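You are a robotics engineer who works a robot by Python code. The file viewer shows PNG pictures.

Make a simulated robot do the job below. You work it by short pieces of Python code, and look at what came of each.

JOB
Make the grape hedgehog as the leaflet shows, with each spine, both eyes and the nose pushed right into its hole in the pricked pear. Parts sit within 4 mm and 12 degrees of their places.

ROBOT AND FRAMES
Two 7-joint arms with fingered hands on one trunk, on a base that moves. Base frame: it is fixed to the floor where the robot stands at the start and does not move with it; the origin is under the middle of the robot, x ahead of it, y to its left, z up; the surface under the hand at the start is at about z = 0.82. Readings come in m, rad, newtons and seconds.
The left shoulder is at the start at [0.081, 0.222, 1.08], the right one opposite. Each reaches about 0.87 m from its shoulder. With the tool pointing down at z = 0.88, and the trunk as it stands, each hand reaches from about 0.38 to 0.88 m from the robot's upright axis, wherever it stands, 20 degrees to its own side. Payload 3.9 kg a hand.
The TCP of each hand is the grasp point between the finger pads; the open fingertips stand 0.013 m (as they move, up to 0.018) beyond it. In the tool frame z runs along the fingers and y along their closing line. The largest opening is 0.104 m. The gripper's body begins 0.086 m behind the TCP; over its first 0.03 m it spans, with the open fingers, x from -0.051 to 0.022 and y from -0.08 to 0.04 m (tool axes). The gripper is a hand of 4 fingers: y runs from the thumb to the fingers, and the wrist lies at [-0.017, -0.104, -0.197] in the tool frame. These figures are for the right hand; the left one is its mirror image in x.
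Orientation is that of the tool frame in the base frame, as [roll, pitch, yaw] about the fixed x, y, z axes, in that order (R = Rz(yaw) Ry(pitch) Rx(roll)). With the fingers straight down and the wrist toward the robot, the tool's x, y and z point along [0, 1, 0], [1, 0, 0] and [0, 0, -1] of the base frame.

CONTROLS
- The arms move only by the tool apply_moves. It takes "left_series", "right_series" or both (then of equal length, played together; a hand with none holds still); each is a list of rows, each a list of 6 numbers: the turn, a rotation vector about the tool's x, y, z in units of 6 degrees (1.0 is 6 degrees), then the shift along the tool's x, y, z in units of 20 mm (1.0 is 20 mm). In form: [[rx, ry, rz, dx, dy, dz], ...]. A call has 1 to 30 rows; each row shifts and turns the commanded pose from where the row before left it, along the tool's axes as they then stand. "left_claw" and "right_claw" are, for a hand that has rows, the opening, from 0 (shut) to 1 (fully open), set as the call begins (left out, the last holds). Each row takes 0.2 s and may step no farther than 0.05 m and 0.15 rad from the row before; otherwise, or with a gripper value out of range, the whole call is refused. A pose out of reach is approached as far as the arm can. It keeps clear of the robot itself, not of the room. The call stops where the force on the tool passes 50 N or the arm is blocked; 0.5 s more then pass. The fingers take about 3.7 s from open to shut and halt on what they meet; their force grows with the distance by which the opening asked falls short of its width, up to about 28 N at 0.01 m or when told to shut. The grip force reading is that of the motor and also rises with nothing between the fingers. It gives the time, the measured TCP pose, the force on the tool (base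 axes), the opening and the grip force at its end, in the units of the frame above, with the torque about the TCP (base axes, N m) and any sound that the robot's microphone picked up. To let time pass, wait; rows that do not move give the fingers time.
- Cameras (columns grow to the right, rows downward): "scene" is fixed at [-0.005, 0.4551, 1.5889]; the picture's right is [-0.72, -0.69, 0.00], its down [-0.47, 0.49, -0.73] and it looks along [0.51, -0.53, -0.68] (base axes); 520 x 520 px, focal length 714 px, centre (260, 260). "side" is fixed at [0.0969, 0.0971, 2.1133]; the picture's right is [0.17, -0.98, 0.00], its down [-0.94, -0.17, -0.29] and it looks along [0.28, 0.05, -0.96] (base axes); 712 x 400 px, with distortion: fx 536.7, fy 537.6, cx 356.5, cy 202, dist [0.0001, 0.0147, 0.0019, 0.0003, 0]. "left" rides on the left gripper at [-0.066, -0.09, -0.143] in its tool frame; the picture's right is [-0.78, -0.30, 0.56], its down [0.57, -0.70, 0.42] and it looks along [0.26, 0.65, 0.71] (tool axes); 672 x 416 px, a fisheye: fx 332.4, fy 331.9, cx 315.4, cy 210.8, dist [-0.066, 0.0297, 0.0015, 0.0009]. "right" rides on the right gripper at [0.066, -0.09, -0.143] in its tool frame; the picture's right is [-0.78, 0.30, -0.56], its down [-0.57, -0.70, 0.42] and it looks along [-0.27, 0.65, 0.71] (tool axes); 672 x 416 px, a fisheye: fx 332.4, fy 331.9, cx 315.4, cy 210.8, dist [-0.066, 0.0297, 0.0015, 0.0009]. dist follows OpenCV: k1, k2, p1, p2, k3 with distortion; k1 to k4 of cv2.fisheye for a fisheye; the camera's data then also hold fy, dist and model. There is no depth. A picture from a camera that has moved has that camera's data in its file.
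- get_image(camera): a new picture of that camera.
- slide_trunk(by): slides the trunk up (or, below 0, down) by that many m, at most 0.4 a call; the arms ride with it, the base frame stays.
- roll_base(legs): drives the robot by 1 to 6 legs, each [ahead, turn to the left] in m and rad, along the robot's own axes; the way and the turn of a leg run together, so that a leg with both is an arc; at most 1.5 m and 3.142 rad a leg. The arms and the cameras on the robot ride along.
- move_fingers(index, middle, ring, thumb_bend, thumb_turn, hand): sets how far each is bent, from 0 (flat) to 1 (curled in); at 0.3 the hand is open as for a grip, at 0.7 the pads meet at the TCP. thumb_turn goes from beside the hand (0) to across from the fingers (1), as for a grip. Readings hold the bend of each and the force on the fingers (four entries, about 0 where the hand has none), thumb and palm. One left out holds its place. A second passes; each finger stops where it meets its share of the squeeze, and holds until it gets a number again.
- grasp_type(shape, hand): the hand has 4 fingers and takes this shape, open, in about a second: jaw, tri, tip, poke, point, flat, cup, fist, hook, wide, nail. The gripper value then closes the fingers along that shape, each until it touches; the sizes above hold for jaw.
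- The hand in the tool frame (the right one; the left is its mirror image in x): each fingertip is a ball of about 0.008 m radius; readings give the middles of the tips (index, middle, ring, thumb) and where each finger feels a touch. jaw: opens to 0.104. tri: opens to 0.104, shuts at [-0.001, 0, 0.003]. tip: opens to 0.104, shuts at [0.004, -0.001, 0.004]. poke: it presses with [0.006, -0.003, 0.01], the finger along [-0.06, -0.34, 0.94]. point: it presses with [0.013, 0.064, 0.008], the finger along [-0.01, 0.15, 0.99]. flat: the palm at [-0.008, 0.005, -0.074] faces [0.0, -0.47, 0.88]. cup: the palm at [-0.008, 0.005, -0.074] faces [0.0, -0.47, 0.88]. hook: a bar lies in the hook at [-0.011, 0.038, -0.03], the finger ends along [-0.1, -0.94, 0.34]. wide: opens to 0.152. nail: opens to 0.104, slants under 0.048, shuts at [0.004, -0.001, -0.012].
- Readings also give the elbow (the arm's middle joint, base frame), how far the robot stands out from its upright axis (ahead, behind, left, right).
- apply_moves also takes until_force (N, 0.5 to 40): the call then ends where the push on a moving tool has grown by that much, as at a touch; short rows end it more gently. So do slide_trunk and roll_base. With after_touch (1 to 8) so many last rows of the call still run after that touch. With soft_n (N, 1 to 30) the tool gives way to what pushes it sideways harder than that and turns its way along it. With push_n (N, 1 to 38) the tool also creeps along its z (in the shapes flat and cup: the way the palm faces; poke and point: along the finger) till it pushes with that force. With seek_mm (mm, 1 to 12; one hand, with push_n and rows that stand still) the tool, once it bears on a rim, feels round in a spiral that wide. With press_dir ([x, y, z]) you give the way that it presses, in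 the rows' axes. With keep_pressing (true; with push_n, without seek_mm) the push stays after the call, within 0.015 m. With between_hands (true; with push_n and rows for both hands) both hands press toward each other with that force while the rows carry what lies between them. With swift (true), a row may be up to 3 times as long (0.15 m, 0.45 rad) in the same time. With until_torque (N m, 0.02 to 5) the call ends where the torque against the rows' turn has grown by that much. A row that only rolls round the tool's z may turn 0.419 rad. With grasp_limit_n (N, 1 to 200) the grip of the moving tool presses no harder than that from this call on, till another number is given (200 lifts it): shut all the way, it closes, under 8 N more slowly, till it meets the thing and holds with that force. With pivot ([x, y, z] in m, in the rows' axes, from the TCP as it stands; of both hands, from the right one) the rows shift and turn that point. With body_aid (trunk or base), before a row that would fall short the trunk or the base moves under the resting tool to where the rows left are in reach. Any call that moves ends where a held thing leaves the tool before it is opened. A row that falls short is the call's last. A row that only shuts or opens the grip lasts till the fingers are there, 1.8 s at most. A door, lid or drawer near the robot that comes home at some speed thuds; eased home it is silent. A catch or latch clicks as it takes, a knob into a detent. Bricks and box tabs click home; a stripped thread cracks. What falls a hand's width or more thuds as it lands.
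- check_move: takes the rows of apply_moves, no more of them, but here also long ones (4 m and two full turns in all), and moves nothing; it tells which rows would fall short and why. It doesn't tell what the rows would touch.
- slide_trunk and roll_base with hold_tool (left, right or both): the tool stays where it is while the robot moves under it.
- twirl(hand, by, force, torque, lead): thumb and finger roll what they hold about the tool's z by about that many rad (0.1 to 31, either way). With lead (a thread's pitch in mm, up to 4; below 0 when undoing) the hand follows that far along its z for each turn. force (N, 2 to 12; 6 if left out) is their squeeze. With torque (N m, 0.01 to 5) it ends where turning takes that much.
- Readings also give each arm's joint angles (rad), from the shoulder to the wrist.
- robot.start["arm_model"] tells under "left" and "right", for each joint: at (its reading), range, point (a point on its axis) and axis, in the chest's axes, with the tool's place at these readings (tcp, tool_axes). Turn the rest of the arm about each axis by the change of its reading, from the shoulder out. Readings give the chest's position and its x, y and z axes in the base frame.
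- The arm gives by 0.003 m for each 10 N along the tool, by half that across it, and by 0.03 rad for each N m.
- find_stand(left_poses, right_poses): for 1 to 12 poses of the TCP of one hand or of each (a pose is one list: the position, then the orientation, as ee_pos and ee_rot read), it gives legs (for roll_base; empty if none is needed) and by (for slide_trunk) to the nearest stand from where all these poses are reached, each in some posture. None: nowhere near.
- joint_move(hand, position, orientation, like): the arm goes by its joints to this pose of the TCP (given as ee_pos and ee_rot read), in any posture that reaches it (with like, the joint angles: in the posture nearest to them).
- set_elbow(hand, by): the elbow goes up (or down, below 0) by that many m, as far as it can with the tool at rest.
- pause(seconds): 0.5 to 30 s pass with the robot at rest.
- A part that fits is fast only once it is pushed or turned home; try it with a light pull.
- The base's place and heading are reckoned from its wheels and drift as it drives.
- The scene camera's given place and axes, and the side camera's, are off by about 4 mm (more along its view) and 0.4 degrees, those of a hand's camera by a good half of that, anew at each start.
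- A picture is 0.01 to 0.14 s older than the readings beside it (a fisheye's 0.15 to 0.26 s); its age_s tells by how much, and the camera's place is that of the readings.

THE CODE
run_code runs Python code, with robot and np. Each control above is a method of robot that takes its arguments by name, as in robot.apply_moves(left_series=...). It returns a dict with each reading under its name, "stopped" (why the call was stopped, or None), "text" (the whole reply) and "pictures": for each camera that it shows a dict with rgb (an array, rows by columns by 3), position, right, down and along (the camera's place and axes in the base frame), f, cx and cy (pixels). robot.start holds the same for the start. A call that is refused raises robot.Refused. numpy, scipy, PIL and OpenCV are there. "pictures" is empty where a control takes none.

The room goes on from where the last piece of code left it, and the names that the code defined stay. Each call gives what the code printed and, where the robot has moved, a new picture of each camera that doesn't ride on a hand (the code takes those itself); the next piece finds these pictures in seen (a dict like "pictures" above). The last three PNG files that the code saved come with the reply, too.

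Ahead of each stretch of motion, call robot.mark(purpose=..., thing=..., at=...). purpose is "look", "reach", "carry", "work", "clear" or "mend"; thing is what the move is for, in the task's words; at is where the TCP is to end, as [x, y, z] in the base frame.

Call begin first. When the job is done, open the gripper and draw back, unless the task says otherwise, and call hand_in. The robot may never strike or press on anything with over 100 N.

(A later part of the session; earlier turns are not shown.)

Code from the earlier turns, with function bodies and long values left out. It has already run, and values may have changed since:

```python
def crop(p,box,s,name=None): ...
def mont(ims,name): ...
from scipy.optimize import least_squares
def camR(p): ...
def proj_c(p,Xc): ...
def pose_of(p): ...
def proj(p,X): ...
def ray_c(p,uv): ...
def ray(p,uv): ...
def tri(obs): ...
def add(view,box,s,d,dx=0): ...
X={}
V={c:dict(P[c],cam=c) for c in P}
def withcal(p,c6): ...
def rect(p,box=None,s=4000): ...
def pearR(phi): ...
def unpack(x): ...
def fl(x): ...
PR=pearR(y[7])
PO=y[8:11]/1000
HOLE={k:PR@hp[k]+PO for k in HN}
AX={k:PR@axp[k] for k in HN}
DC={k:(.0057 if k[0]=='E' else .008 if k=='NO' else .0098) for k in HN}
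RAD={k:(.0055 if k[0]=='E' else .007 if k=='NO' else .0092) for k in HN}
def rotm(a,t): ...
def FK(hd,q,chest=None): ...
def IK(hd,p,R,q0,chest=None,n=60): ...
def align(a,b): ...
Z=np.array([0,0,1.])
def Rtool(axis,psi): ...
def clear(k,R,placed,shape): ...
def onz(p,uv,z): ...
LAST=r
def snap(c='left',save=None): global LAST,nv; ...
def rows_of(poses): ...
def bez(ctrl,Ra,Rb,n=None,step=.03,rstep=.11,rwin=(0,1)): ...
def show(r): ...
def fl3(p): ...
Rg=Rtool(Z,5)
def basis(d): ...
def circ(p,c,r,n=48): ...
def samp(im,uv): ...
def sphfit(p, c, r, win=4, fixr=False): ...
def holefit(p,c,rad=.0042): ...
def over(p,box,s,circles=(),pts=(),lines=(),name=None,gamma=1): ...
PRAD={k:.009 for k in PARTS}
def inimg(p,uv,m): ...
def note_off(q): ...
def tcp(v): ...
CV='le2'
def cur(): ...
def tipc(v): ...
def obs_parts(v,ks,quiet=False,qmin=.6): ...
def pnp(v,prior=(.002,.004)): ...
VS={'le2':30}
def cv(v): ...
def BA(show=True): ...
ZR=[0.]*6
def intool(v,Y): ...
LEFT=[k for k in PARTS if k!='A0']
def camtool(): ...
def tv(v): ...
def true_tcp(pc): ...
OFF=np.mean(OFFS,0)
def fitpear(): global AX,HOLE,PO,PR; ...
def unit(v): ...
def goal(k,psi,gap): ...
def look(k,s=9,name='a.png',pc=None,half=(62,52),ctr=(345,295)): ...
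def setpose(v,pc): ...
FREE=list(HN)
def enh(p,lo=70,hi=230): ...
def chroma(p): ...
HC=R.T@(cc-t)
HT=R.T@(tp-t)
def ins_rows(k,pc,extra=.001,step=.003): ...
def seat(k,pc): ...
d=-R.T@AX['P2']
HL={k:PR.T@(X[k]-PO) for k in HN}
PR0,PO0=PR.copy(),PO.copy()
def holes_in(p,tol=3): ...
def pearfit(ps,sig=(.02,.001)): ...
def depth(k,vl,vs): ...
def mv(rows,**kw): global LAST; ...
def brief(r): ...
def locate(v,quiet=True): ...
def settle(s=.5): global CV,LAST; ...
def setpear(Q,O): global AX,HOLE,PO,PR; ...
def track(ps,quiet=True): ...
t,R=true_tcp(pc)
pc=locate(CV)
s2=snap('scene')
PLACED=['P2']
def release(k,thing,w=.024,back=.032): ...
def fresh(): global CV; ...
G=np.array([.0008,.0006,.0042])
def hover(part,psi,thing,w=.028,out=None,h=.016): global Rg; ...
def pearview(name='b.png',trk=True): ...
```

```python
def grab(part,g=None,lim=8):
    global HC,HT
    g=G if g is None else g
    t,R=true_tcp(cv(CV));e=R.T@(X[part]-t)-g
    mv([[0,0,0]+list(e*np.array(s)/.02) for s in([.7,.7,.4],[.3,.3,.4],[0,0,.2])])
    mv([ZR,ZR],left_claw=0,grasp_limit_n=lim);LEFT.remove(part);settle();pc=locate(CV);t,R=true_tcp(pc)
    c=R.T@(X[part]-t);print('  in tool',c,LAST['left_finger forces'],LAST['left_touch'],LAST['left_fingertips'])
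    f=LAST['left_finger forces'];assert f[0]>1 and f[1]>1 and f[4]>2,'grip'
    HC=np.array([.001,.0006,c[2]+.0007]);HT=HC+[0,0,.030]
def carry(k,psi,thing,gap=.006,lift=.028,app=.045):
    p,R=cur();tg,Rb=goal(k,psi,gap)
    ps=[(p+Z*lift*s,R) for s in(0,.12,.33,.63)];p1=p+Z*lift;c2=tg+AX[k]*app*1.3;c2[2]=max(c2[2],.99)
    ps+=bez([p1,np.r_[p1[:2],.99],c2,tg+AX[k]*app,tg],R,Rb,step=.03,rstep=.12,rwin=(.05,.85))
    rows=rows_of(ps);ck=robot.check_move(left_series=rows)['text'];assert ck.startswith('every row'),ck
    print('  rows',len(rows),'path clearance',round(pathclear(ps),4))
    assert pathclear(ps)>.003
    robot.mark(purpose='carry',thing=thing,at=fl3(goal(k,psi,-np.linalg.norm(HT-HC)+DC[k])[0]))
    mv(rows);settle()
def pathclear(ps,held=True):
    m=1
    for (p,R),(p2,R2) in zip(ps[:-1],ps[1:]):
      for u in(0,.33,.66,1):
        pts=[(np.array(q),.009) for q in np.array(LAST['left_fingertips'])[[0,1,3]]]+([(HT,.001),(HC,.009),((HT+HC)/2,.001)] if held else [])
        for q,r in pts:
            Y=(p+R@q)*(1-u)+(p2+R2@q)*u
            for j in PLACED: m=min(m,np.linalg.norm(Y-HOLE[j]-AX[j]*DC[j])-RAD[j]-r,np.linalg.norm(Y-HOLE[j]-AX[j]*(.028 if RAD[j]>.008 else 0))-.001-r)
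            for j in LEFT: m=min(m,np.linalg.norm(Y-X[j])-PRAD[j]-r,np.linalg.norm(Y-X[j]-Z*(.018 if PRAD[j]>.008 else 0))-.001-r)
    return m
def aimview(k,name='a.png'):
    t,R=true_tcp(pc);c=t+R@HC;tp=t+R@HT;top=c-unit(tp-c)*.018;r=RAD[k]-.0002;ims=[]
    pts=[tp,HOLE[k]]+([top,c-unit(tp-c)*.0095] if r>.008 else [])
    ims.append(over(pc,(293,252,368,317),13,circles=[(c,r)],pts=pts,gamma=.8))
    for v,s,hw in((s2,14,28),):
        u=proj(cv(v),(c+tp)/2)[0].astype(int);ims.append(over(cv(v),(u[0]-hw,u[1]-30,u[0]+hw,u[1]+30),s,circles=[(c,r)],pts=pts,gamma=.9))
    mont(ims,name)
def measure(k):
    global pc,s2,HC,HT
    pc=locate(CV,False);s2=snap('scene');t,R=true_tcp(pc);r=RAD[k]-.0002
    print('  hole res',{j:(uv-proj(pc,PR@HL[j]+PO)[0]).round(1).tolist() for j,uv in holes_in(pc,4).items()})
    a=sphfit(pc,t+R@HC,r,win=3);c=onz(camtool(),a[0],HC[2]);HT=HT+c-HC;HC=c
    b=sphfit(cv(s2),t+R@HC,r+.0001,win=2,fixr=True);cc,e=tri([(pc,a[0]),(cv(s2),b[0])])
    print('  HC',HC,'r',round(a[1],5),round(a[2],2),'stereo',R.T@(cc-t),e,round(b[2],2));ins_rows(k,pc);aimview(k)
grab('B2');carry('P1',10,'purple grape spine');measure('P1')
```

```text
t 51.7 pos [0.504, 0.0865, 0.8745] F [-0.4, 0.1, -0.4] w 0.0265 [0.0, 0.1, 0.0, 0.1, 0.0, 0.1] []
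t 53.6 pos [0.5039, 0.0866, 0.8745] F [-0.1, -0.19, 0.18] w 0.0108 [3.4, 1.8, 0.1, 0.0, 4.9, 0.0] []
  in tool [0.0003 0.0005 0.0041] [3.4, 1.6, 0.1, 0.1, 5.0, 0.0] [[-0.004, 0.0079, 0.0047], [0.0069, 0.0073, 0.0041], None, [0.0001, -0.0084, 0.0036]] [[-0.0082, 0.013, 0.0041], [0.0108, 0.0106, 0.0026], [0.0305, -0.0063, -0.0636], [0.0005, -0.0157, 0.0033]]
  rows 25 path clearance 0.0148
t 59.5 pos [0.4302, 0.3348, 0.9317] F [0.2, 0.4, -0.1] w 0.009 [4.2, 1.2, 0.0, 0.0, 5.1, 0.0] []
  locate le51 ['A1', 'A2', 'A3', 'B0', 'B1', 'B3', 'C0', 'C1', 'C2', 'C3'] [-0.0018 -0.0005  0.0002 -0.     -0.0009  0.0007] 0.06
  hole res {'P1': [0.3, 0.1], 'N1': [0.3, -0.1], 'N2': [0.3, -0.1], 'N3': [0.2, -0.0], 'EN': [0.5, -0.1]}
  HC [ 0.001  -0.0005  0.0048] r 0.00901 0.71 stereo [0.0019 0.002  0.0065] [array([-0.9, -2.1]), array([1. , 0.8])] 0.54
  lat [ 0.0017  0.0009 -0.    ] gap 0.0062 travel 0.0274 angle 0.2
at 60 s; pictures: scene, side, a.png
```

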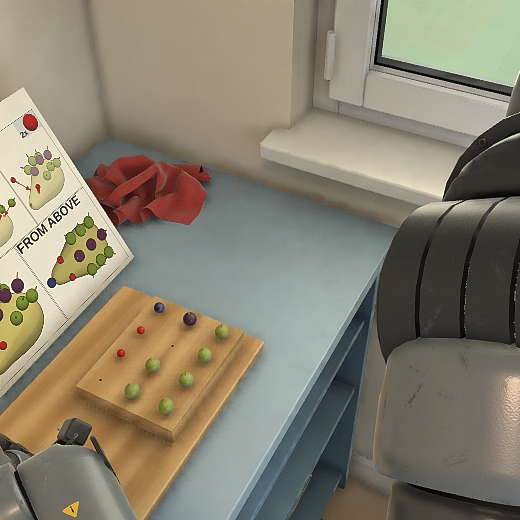

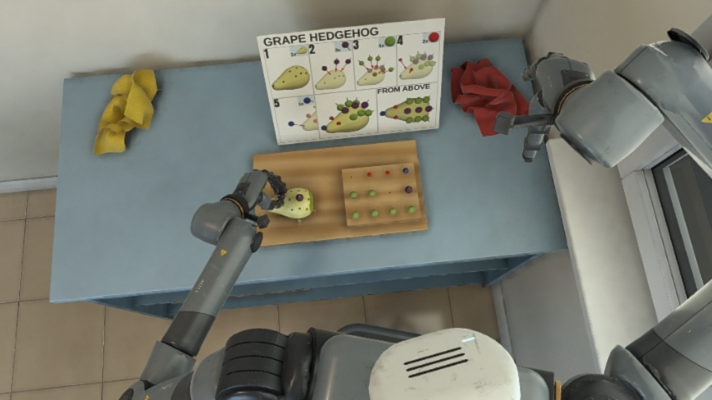

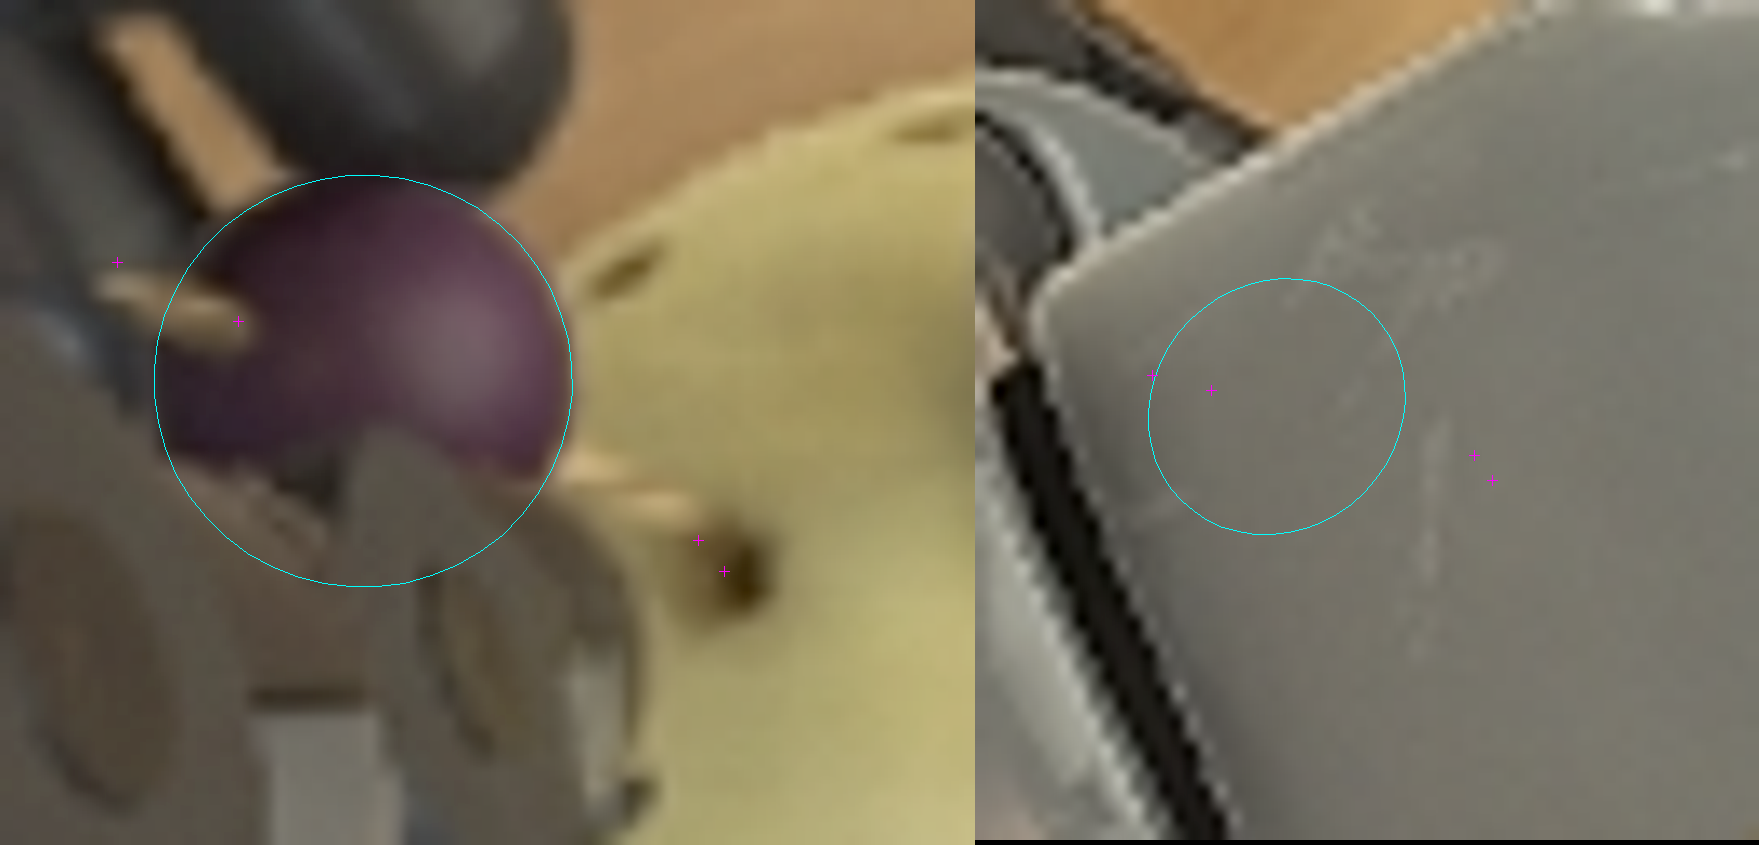

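```python
ct=camtool();c1=np.array([.001,.0008,.0045]);d1=unit(np.array([.013,-.029,1]))
for uv in[(299.4,269.25),(310.2,274.5),(346.25,293.2)]:
    s=least_squares(lambda x:proj(ct,c1+x[0]*d1)[0]-uv,[0.]);print(s.x,s.fun)
def stick(tip=None,top=None,base=None,mid=None,L=.030):
    # picks in the enlarged aim picture
    global HT
    ct=camtool();f=lambda q:np.array([293+q[0]/13,252+q[1]/13])
    def res(x):
        d=unit(np.r_[x,1]);r=[x/.15];u0=proj(ct,HC)[0];a=unit(proj(ct,HC+d*.01)[0]-u0);n=np.array([-a[1],a[0]])
        for q,l,sa in((tip,L,1.2),(top,-.0195,.8),(base,-.0098,.5),(mid,L*.7,50)):
            if q is not None: e=proj(ct,HC+l*d)[0]-f(q);r.append([e@a/sa,e@n/.4])
        return np.concatenate(r)
    s=least_squares(res,[0,0]);HT=HC+L*unit(np.r_[s.x,1]);print('  stick',s.x,s.fun[2:].round(1))
def ins_rows(k,pc,extra=.006,step=.004,turn=True):
    t,R=true_tcp(pc);a=AX[k];gap=(t+R@HT-HOLE[k])@a;L=np.linalg.norm(HT-HC)
    R2=align(R@unit(HT-HC),-a)@R if turn else R
    at=lambda g:(HOLE[k]+g*a-R2@HT,R2)
    g1=max(gap-.0015,min(gap,.003));ge=DC[k]-L-extra;n=int(np.ceil((g1-ge)/step))
    print('  lat',R.T@(HOLE[k]+gap*a-t-R@HT),'gap',round(gap,4),'angle',np.degrees(np.arccos(-R@unit(HT-HC)@a)).round(1))
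    return rows_of([(t,R),at(g1)]+[at(g) for g in np.linspace(g1-.0015,ge,n+1)])
def seated(k):
    pc=locate(CV);t,R=true_tcp(pc);r=RAD[k]-.0002
    uv,_,q=sphfit(pc,t+R@HC,r,win=3);e=t+R@HC-HOLE[k]
    print('  hand depth',round(e@AX[k]*1000,1),'lat',(R.T@(e-(e@AX[k])*AX[k])*1000).round(1),'slip px',(uv-proj(pc,t+R@HC)[0]).round(1),'F tool',(R.T@LAST['left_mean force']).round(1),LAST['left_touch'])
    over(pc,(270,230,400,340),7,circles=[(t+R@HC,r)],pts=[HOLE[j] for j in FREE],gamma=.8,name='c.png')
    return e@AX[k]
def insert(k,thing,extra=.006,f=5):
    robot.mark(purpose='work',thing=thing,at=fl3(cur()[0]-AX[k]*((cur()[0]+cur()[1]@HC-HOLE[k])@AX[k]-DC[k])))
    mv(ins_rows(k,pc,extra),until_force=f);brief(settle());return seated(k)
stick(tip=(715,522),top=(92,283),base=(228,330))
insert('P1','purple grape spine')
```

```text
[-0.019] [ 0.5355 -0.963 ]
[-0.0094] [ 0.2272 -0.4134]
[0.0305] [-0.0742  0.1405]
  stick [-0.0335  0.0337] [-0.6 -1.2 -0.8 -1.5  0.3 -0.2]
  lat [ 0.0027 -0.0002 -0.    ] gap 0.0063 angle 2.9
t 62.8 pos [0.4342, 0.3233, 0.9065] F [0.2, -0.5, 1.0] w 0.0088 [5.7, 1.9, 0.0, 0.0, 7.0, 0.1] ["stopped in row 10 (left hand): the force on the tool changed by as much as was asked; the commanded pose now lies on the row's line, as far along as the tool got"]
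t 63.3 pos [0.4344, 0.3232, 0.9063] F [0.1, 0.11, 1.55] w 0.0111 [4.8, 1.2, 0.0, 0.1, 5.0, 0.0] []
  hand depth 7.8 lat [-0.4 -0.2 -0. ] slip px [-0.2 -0.7] F tool [-0.6  0.1 -1.4] [[-0.0048, 0.0067, 0.0043], [0.0074, 0.0058, 0.0045], None, [-0.0005, -0.0098, 0.0035]]
at 63 s; pictures: scene, side, c.png
```

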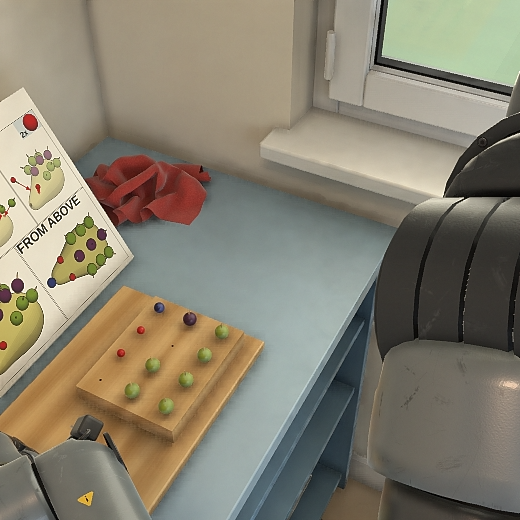

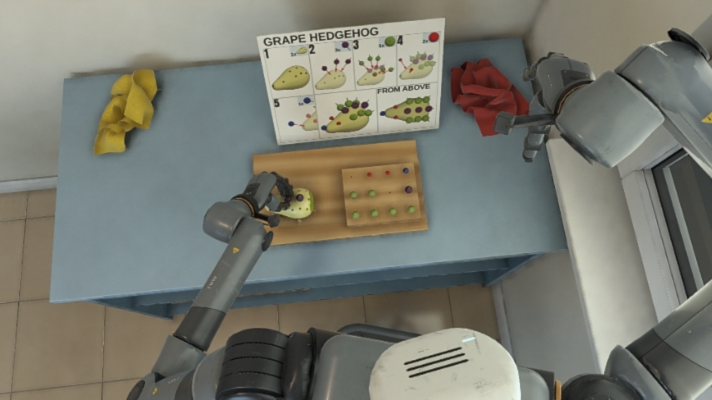

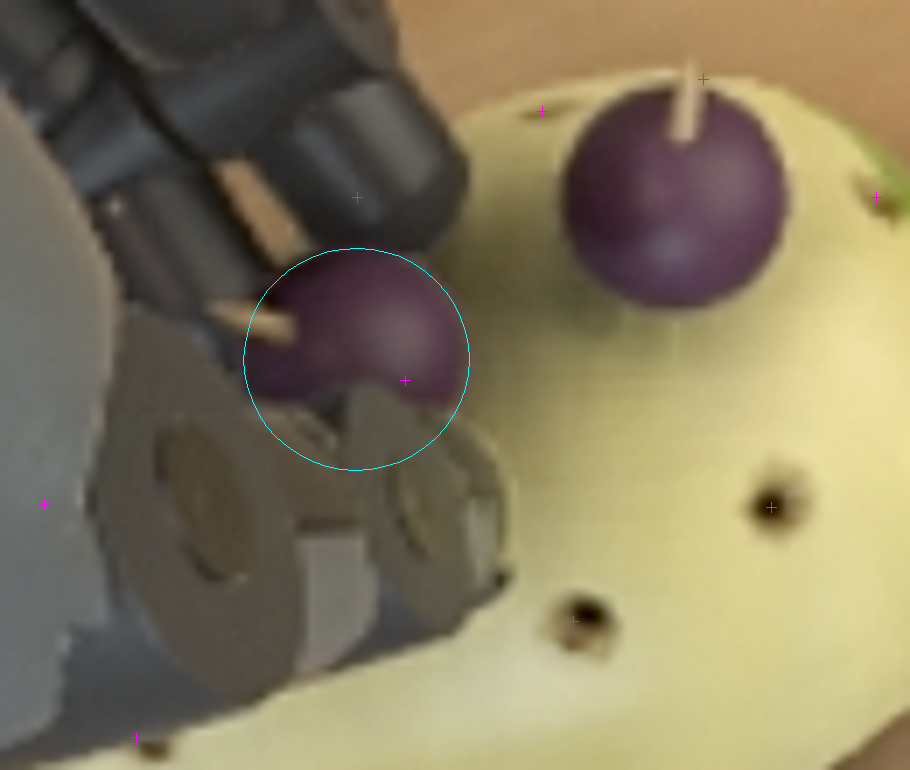

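```python
def done(k): FREE.remove(k);PLACED.append(k)
done('P1');release('P1','purple grape spine');hover('B3',-10,'purple grape spine');pearview()
grab('B3');carry('P3',-10,'purple grape spine');measure('P3');crop(V[CV],(0,0,672,416),2,'c.png')
```

```text
t 64.4 pos [0.4335, 0.3249, 0.9069] F [0.11, -0.23, -0.18] w 0.0217 [0.0, 0.0, 0.0, 0.0, 0.0, 0.1] []
t 65.4 pos [0.4297, 0.3377, 0.9378] F [0.4, -0.3, -0.2] w 0.0236 [0.0, 0.0, 0.0, 0.1, 0.1, 0.1] []
t 69.7 pos [0.5143, 0.0449, 0.8927] F [0.4, 0.7, -0.5] w 0.0267 [0.0, 0.1, 0.0, 0.0, 0.0, 0.1] []
  locate le55 ['A1', 'B1', 'B3', 'C2', 'C3'] [-0.0007 -0.0004 -0.0006  0.0002 -0.0007 -0.0003] 0.05
  to go [-0.0017  0.0017  0.0163]
  pear [ 0.026  -0.0218 -0.0149  0.0019  0.0002  0.0006] [['N1', 'N2', 'EF'], ['N1', 'N2', 'N3', 'EN'], []]
t 71.0 pos [0.5161, 0.0436, 0.8734] F [-0.6, 0.1, 0.4] w 0.0267 [0.0, 0.1, 0.1, 0.0, 0.0, 0.0] []
t 72.7 pos [0.5165, 0.0432, 0.8736] F [0.24, -0.34, 0.33] w 0.0098 [4.6, 1.8, 0.0, 0.0, 6.2, 0.1] []
  in tool [0.0008 0.0009 0.0042] [4.7, 1.8, 0.1, 0.0, 7.0, 0.0] [[-0.0043, 0.0063, 0.0056], [0.007, 0.007, 0.0039], None, [0.0015, -0.0092, 0.0044]] [[-0.0078, 0.0113, 0.0045], [0.0112, 0.012, 0.0038], [0.0306, -0.0054, -0.0637], [0.0002, -0.0157, 0.0029]]
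  rows 17 path clearance 0.0169
t 77.1 pos [0.4528, 0.2467, 0.9152] F [0.6, 0.2, -1.5] w 0.0088 [6.1, 2.2, 0.0, 0.0, 8.2, 0.0] []
  locate le59 ['A1', 'B0', 'B1', 'C0', 'C1'] [-0.0006  0.0008 -0.0006 -0.0008 -0.0012  0.0006] 0.11
  hole res {'N2': [-0.4, 0.6], 'N3': [-0.3, 0.8], 'EN': [1.2, -0.3]}
  HC [0.0014 0.0001 0.0049] r 0.00913 0.65 stereo [0.0016 0.0003 0.0056] [array([0.2, 0.1]), array([-0.1, -0.1])] 0.64
  lat [-0.0007  0.0004  0.    ] gap 0.0049 angle 0.1
at 78 s; pictures: scene, side, b.png, a.png, c.png
```

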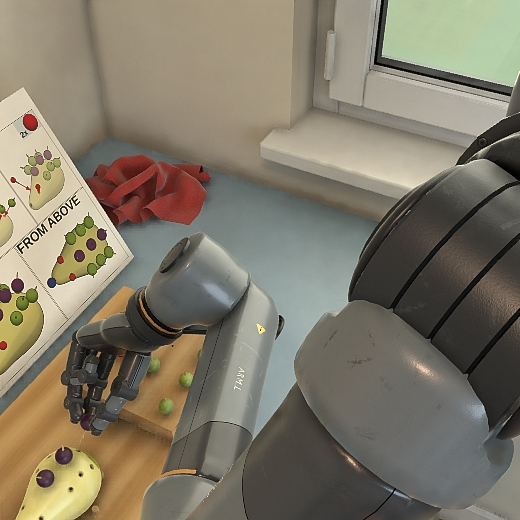

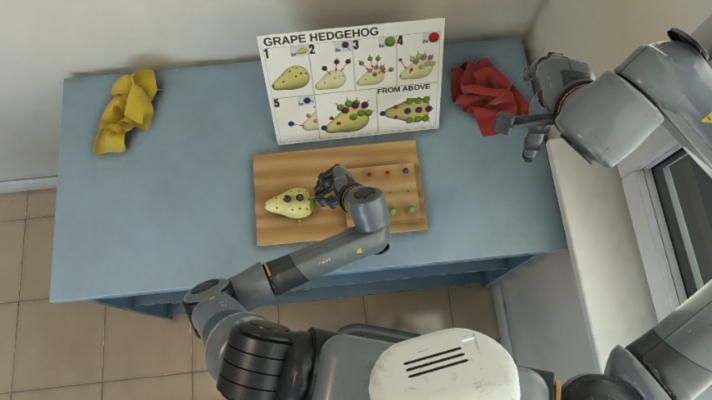

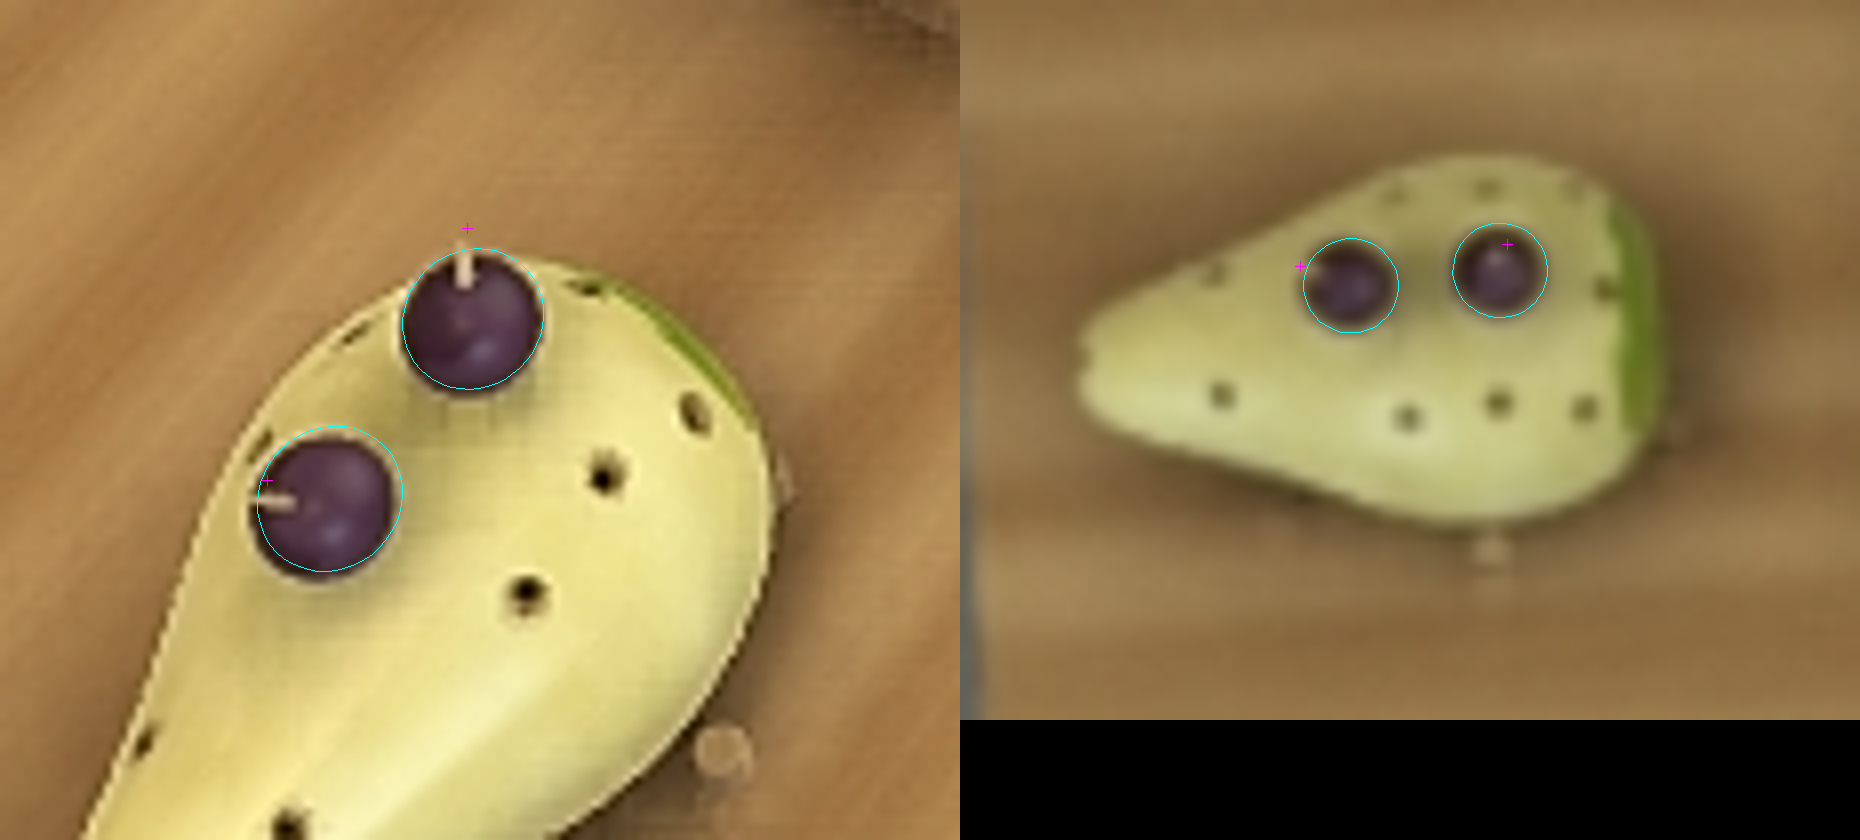

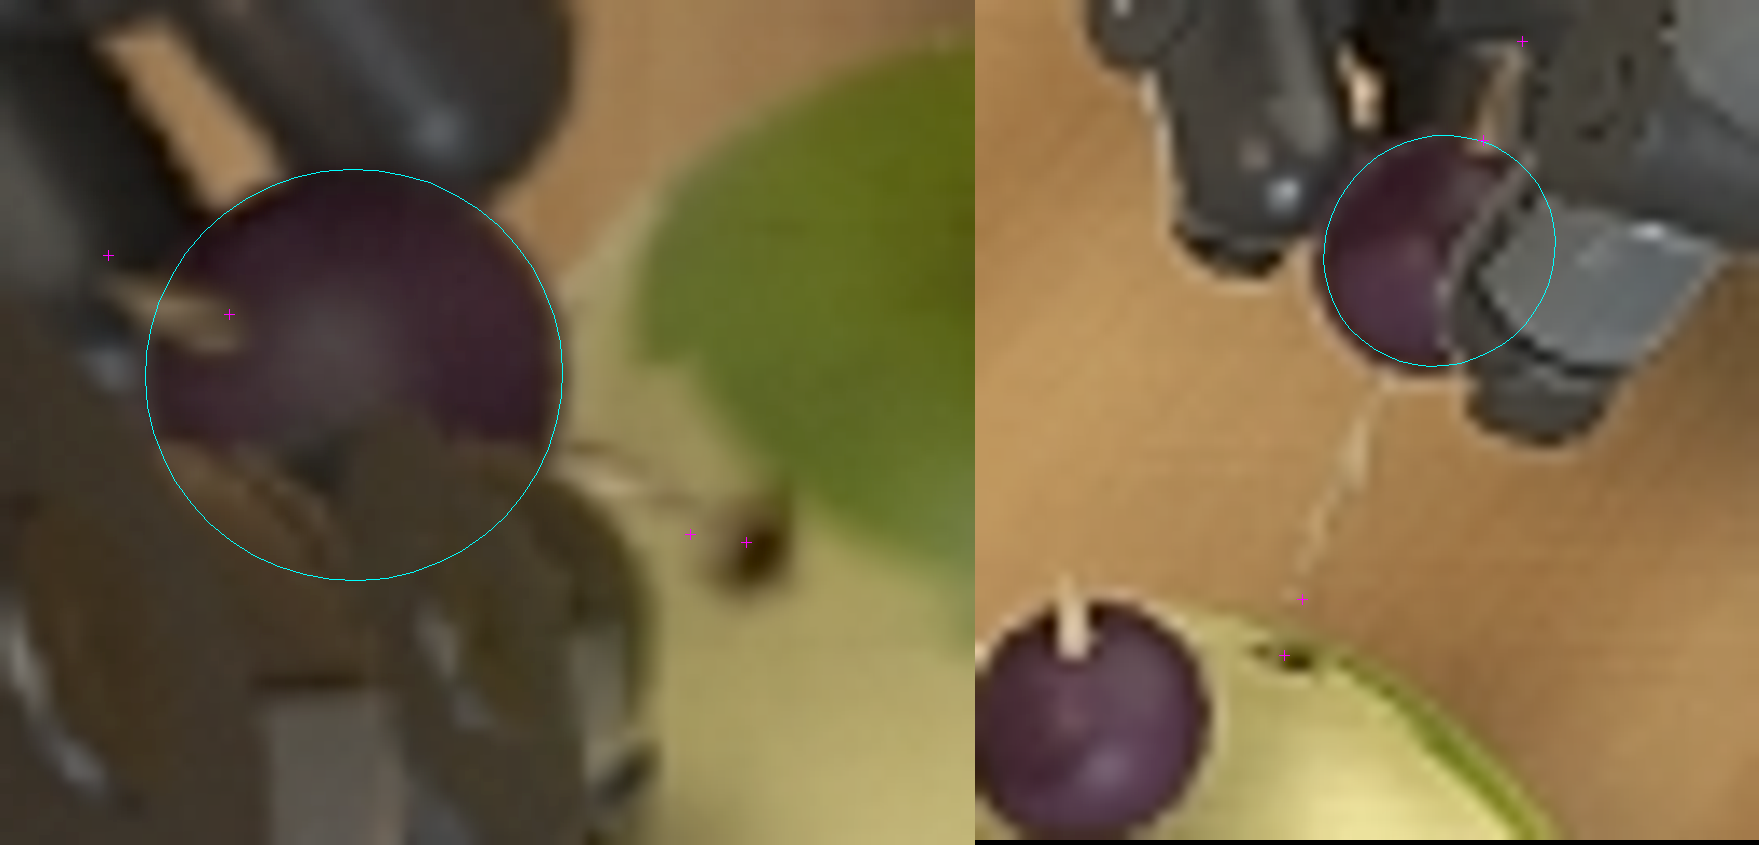

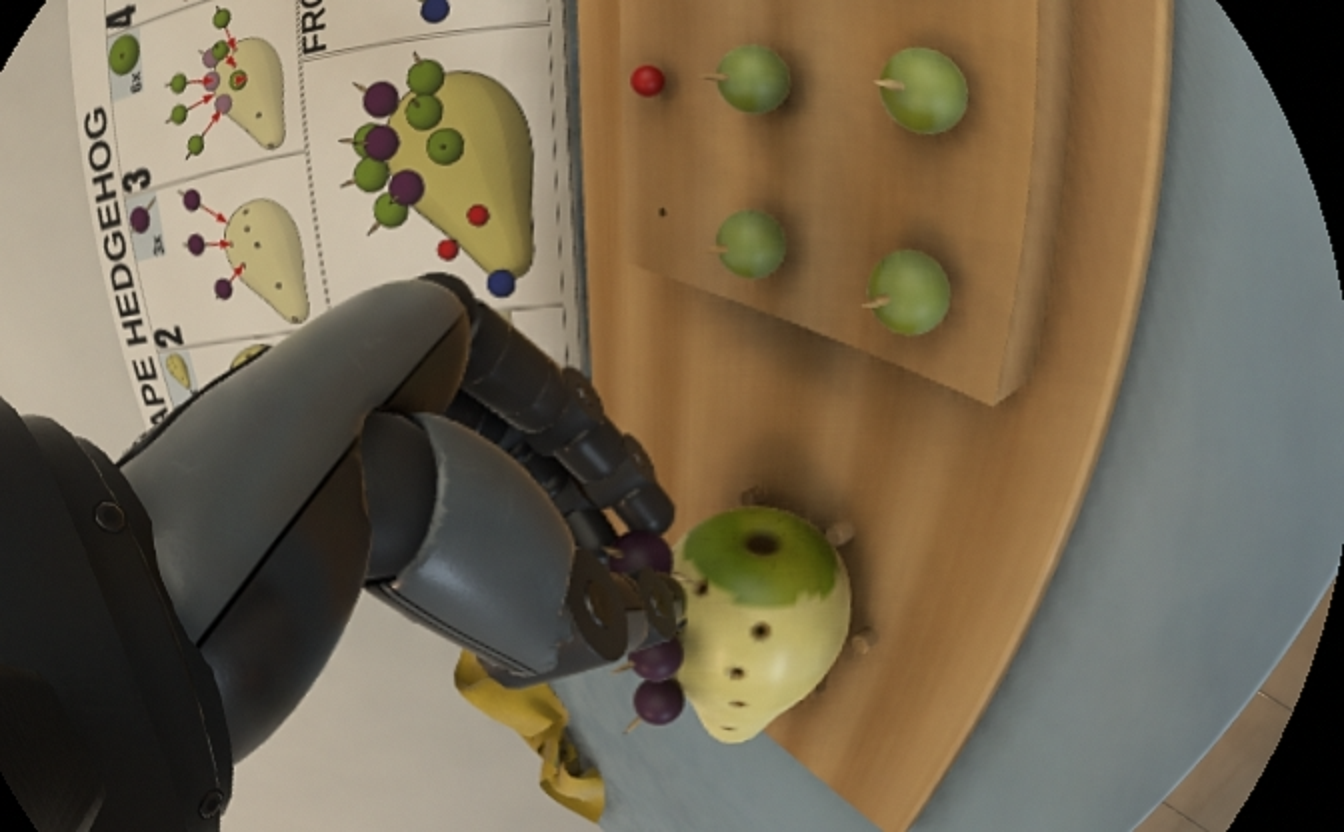

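```python
def track(ps,quiet=True):
    for _ in range(2):
        Q,O,x,used=pearfit(ps,(np.array([.001,.001,.04]),np.array([.003,.003,.0001])));setpear(Q,O)
    if not quiet: print('  pear',x,used)
track([pc,cv(s2),cv(snap('side'))],False)
HC=np.array([.0016,.0003,.0055]);stick(top=(95,287),base=(222,330),mid=(640,488))
insert('P3','purple grape spine',f=4)
```

```text
pear [ 0.      0.0001 -0.0256  0.001  -0.0011  0.0001] [['N2', 'N3'], ['N1', 'N2', 'EF'], ['N1', 'N2', 'N3', 'EN']]
  stick [-0.0193  0.0659] [-0.7 -1.3  0.9 -0.4 -0.1 -1.4]
  lat [-0.0005 -0.002  -0.    ] gap 0.0043 angle 3.9
t 80.4 pos [0.4477, 0.2651, 0.8958] F [0.3, 0.3, 0.7] w 0.0088 [5.6, 2.9, 0.0, 0.0, 8.4, 0.0] ["stopped in row 10 (left hand): the force on the tool changed by as much as was asked; the commanded pose now lies on the row's line, as far along as the tool got"]
t 80.9 pos [0.4477, 0.2651, 0.8958] F [0.16, -0.26, 0.81] w 0.0087 [5.6, 3.0, 0.0, 0.0, 8.5, 0.0] []
  hand depth 6.6 lat [-0.6  0.1 -0. ] slip px [-0.8  0.1] F tool [ 0.4 -0.1 -0.8] [[-0.0045, 0.0069, 0.0045], [0.0071, 0.0072, 0.003], None, [0.0007, -0.0091, 0.0037]]
at 81 s; pictures: scene, side, c.png
```

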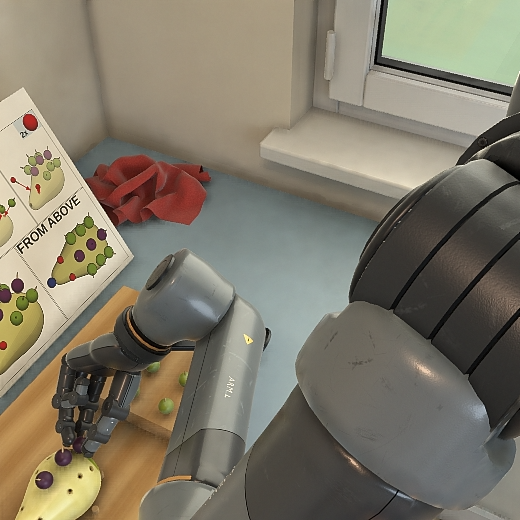

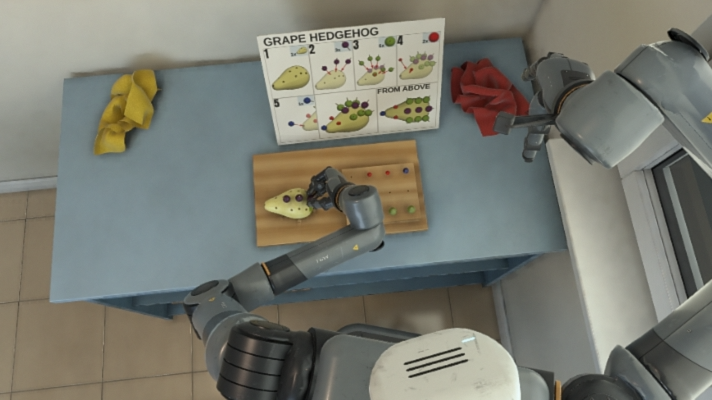

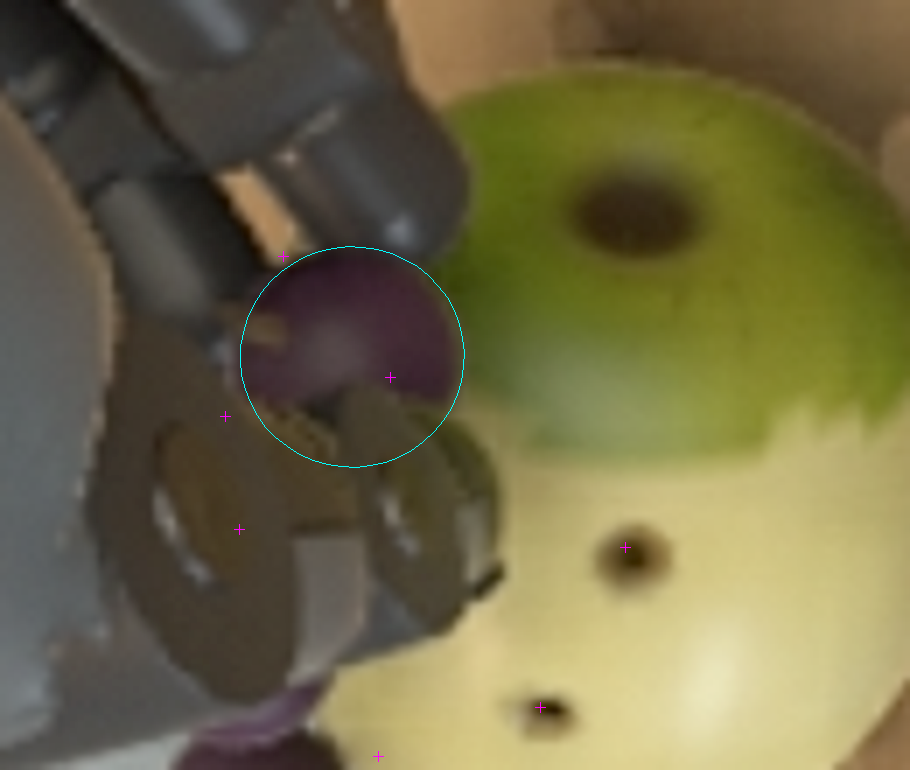

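```python
import itertools
def handsph(w):
    S=[]
    for yf,yt in((.012,-.0155),(w/2+.008,-w/2-.0085)):
        for x in(-.0085,.011):
            S+=[((x,yf,.004),.0072)]+[((x+s*.004,yf+.008,-.012),.008) for s in(1,-1)]
        S+=[((0,yt,.0035),.0075),((0,yt-.003,.005),.008)]+[((s*.006,yt-.005,-.009),.009) for s in(1,-1)]
    return np.array([s[0] for s in S]),np.array([s[1] for s in S])
def clear2(k,psi,placed,w=.018,hc=np.array([.001,.0003,.005])):
    R=Rtool(AX[k],psi);c=HOLE[k]+(DC[k]-.0015)*AX[k];Q,r=handsph(w);Y=c+(Q-hc)@R.T;m=.02
    for j in placed:
        m=min(m,(np.linalg.norm(Y-HOLE[j]-DC[j]*AX[j],axis=1)-r-RAD[j]).min())
        if RAD[j]>.008:
            for l in(.022,.028): m=min(m,(np.linalg.norm(Y-HOLE[j]-l*AX[j],axis=1)-r-.001).min())
    return m*1000
psis=list(range(-80,81,10));print('            ',' '.join('%5d'%p for p in psis))
PP=['P1','P2','P3']
for s in 'FN':
    for k,pl in[('1',''),('1','2'),('2',''),('2','1'),('2','3'),('3',''),('3','2')]:
        print(s+k,'after',pl.ljust(3),' '.join('%5.1f'%clear2(s+k,p,PP+[s+j for j in pl]) for p in psis))
    for k in '123':
        o=[IK('left',HOLE[s+k]+.015*AX[s+k],Rtool(AX[s+k],p),LAST['left_joint angles'],LAST['chest position'],n=40) for p in psis]
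        print(s+k,'margin   ',' '.join('%5.2f'%a[2] if a[1]<.002 else '    -' for a in o))
        print(s+k,'cam z    ',' '.join('%5.2f'%(HOLE[s+k]+.015*AX[s+k]+Rtool(AX[s+k],p)@OFF)[2] for p in psis))
        print(s+k,'wrist z  ',' '.join('%5.2f'%(HOLE[s+k]+.015*AX[s+k]+Rtool(AX[s+k],p)@[.017,-.104,-.197])[2] for p in psis))
print(LAST['left_joint angles'])
```

```text
-80   -70   -60   -50   -40   -30   -20   -10     0    10    20    30    40    50    60    70    80
F1 after       8.9  10.5  10.7   7.7   4.5   1.3  -1.7  -3.9  -5.0  -4.6  -2.9  -0.2   2.9   5.4   5.6   6.8   8.8
F1 after 2    -5.3  -4.7  -7.2  -9.0  -9.2  -7.8  -5.9  -4.2  -5.0  -4.6  -2.9  -0.2   2.9   2.3  -0.8  -3.8  -6.7
F2 after       5.9   7.8   7.5   5.5   4.4   4.4   1.4  -1.7  -4.2  -5.7  -5.7  -4.3  -1.8   1.2   4.5   4.5   5.6
F2 after 1   -13.4 -10.4  -7.0  -3.5  -0.3   2.8   1.4  -1.7  -4.2  -5.7  -5.7  -4.6  -6.6  -8.8 -11.1 -11.4  -9.4
F2 after 3    -9.6  -6.9  -4.8  -7.8 -10.1 -10.9  -9.6  -7.1  -5.4  -5.7  -5.7  -4.3  -1.8   1.2   2.6  -0.5  -3.6
F3 after       3.6   5.7   8.0   8.5   6.4   5.1   4.8   2.8  -0.4  -3.1  -4.9  -5.5  -4.5  -2.3   0.6   3.9   7.2
F3 after 2   -11.6 -12.0 -10.1  -7.2  -4.1  -1.0   2.0   2.8  -0.4  -3.1  -4.9  -5.5  -4.5  -5.8  -7.2  -9.3 -10.0
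F1 margin        -     -  0.32  0.45  0.55  0.62  0.66  0.68  0.66  0.63  0.58  0.53  0.47  0.40  0.32  0.22  0.04
F1 cam z      1.00  1.02  1.03  1.04  1.05  1.06  1.07  1.08  1.08  1.08  1.08  1.07  1.07  1.06  1.05  1.04  1.02
F1 wrist z    0.98  0.99  1.01  1.02  1.03  1.04  1.06  1.07  1.08  1.09  1.10  1.11  1.11  1.11  1.11  1.11  1.10
F2 margin     0.34  0.43  0.51  0.56  0.60  0.61  0.60  0.57  0.53  0.47  0.39  0.30  0.17  0.06  0.11  0.13  0.12
F2 cam z      1.06  1.07  1.08  1.08  1.08  1.08  1.08  1.08  1.07  1.07  1.06  1.05  1.04  1.02  1.01  1.00  0.99
F2 wrist z    1.05  1.06  1.07  1.08  1.09  1.10  1.11  1.12  1.12  1.12  1.12  1.12  1.11  1.11  1.10  1.09  1.08
F3 margin        -  0.33  0.39  0.42  0.43  0.42  0.38  0.33  0.25  0.14  0.08  0.12  0.15  0.14  0.12  0.07  0.04
F3 cam z      1.06  1.06  1.06  1.06  1.06  1.05  1.04  1.03  1.01  1.00  0.98  0.96  0.95  0.93  0.92  0.90  0.89
F3 wrist z    1.04  1.05  1.06  1.07  1.08  1.08  1.09  1.09  1.08  1.08  1.07  1.06  1.05  1.03  1.02  1.00  0.99
N1 after      10.0   8.5   6.9   4.6   2.7   0.5  -1.5  -2.5  -2.2  -0.9   1.4   0.7  -1.3  -2.3  -2.1  -0.8   1.4
N1 after 2    -4.1  -5.8  -8.1  -9.3  -8.8  -6.9  -5.2  -3.3  -2.2  -0.9   1.4   0.7  -1.3  -2.3  -2.1  -5.0  -8.0
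N2 after       7.4   5.3   3.1   1.4  -1.0  -2.8  -3.5  -2.9  -1.2   1.3  -0.8  -2.5  -3.3  -2.8  -1.2   1.2   3.1
N2 after 1   -12.4 -14.1 -12.2  -8.9  -5.3  -2.8  -3.5  -2.9  -1.2   1.3  -0.8  -2.5  -3.3  -5.6  -7.4 -10.1 -11.6
N2 after 3    -7.4  -9.9 -10.9  -9.8  -7.3  -5.7  -3.5  -2.9  -1.2   1.3  -0.8  -2.5  -3.3  -3.3  -6.4  -9.6 -12.5
N3 after       5.1   3.1   1.1  -1.2  -2.7  -3.0  -2.0  -0.0   1.3  -1.0  -2.4  -2.8  -1.9  -0.1   2.4   4.2   6.4
N3 after 2   -12.1 -10.3  -7.4  -4.3  -2.7  -3.0  -2.0  -0.0   1.3  -1.0  -2.4  -3.6  -5.6  -7.1  -9.2 -10.0  -8.9
N1 margin     0.67  0.64  0.62  0.61  0.59  0.58  0.54  0.47  0.41  0.36     -  0.01  0.09  0.23  0.42  0.41  0.42
N1 cam z      0.93  0.92  0.92  0.92  0.92  0.92  0.93  0.94  0.95  0.96  0.97  0.99  1.00  1.01  1.03  1.04  1.05
N1 wrist z    1.02  1.00  0.99  0.98  0.97  0.97  0.96  0.96  0.96  0.96  0.97  0.97  0.98  0.99  1.00  1.02  1.03
N2 margin     0.47  0.53  0.58  0.62  0.64  0.64  0.65  0.66  0.68  0.69  0.71  0.73  0.74  0.72  0.71  0.66  0.56
N2 cam z      0.99  0.98  0.97  0.96  0.95  0.95  0.94  0.94  0.94  0.95  0.95  0.96  0.97  0.98  0.99  1.00  1.01
N2 wrist z    1.08  1.07  1.06  1.05  1.04  1.03  1.02  1.01  1.00  0.99  0.99  0.99  0.99  0.99  0.99  1.00  1.01
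N3 margin     0.42  0.45  0.49  0.53  0.59  0.65  0.71  0.75  0.69  0.65  0.60  0.56  0.53  0.48  0.44  0.39  0.35
N3 cam z      0.99  0.97  0.95  0.94  0.92  0.91  0.90  0.89  0.88  0.88  0.87  0.88  0.88  0.89  0.90  0.91  0.92
N3 wrist z    1.07  1.06  1.05  1.04  1.02  1.01  0.99  0.98  0.96  0.95  0.94  0.93  0.92  0.91  0.91  0.91  0.91
[0.187, 0.616, -0.908, 1.78, -0.183, -1.662, 0.55]
at 81 s; pictures: none, as the robot has not moved
```

```python
done('P3');release('P3','purple grape spine');hover('B0',-25,'green grape spine');pearview()
grab('B0');HC[2]+=.0003;HT[2]+=.0003;carry('F2',-35,'green grape spine');measure('F2');crop(V[CV],(0,0,672,416),2,'c.png')
```

```text
t 82.0 pos [0.4482, 0.2634, 0.8974] F [0.28, 0.01, 0.05] w 0.0233 [0.1, 0.0, 0.1, 0.1, 0.0, 0.1] []
t 83.1 pos [0.4532, 0.2397, 0.9202] F [0.3, 0.5, -0.9] w 0.025 [0.0, 0.1, 0.1, 0.1, 0.0, 0.1] []
t 85.6 pos [0.4795, 0.1727, 0.8881] F [-0.2, -0.5, 0.2] w 0.0277 [0.0, 0.0, 0.0, 0.0, 0.1, 0.1] []
  locate le64 ['A2', 'A3', 'B0', 'B1', 'C0', 'C1', 'C2', 'C3'] [ 0.0003  0.001   0.0011 -0.0013  0.0003 -0.0009] 0.07
  to go [-0.0006  0.0004  0.0146]
  pear [-0.     -0.     -0.0277  0.0005  0.0001 -0.    ] [['N1', 'N2'], ['N1', 'EN'], []]
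t 87.0 pos [0.4776, 0.1716, 0.8739] F [0.4, -0.2, 0.7] w 0.0277 [0.0, 0.0, 0.0, 0.1, 0.0, 0.0] []
t 88.7 pos [0.4778, 0.1719, 0.8739] F [0.01, -0.16, 0.19] w 0.0109 [3.8, 2.4, 0.0, 0.0, 5.8, 0.0] []
  in tool [0.0022 0.0002 0.0039] [4.4, 2.6, 0.0, 0.0, 6.9, 0.0] [[-0.0039, 0.0073, 0.0059], [0.0077, 0.0074, 0.0035], None, [0.0017, -0.01, 0.0038]] [[-0.0079, 0.0109, 0.0039], [0.0111, 0.0124, 0.0028], [0.0296, -0.0052, -0.0625], [0.0003, -0.0154, 0.0026]]
  rows 15 path clearance 0.012
t 92.7 pos [0.485, 0.3071, 0.9231] F [-0.1, 0.5, 0.3] w 0.0079 [4.8, 3.2, 0.0, 0.0, 7.9, 0.0] []
  locate le68 ['A1', 'A2', 'B1', 'C0', 'C1', 'C2', 'C3'] [-0.0004  0.0013  0.0005 -0.0011  0.0011  0.0016] 0.06
  hole res {'F2': [0.3, -0.1], 'F3': [1.1, 0.3], 'N1': [0.4, 0.5], 'N2': [0.8, 0.1], 'EF': [-0.1, -0.2], 'EN': [3.1, 2.5]}
  HC [0.0023 0.0007 0.0049] r 0.00885 0.56 stereo [0.0026 0.0005 0.0048] [array([-0.4,  0.4]), array([ 0.3, -0.1])] 0.64
  lat [-0.0001  0.0031  0.    ] gap 0.0063 angle 0.2
at 93 s; pictures: scene, side, b.png, a.png, c.png
```

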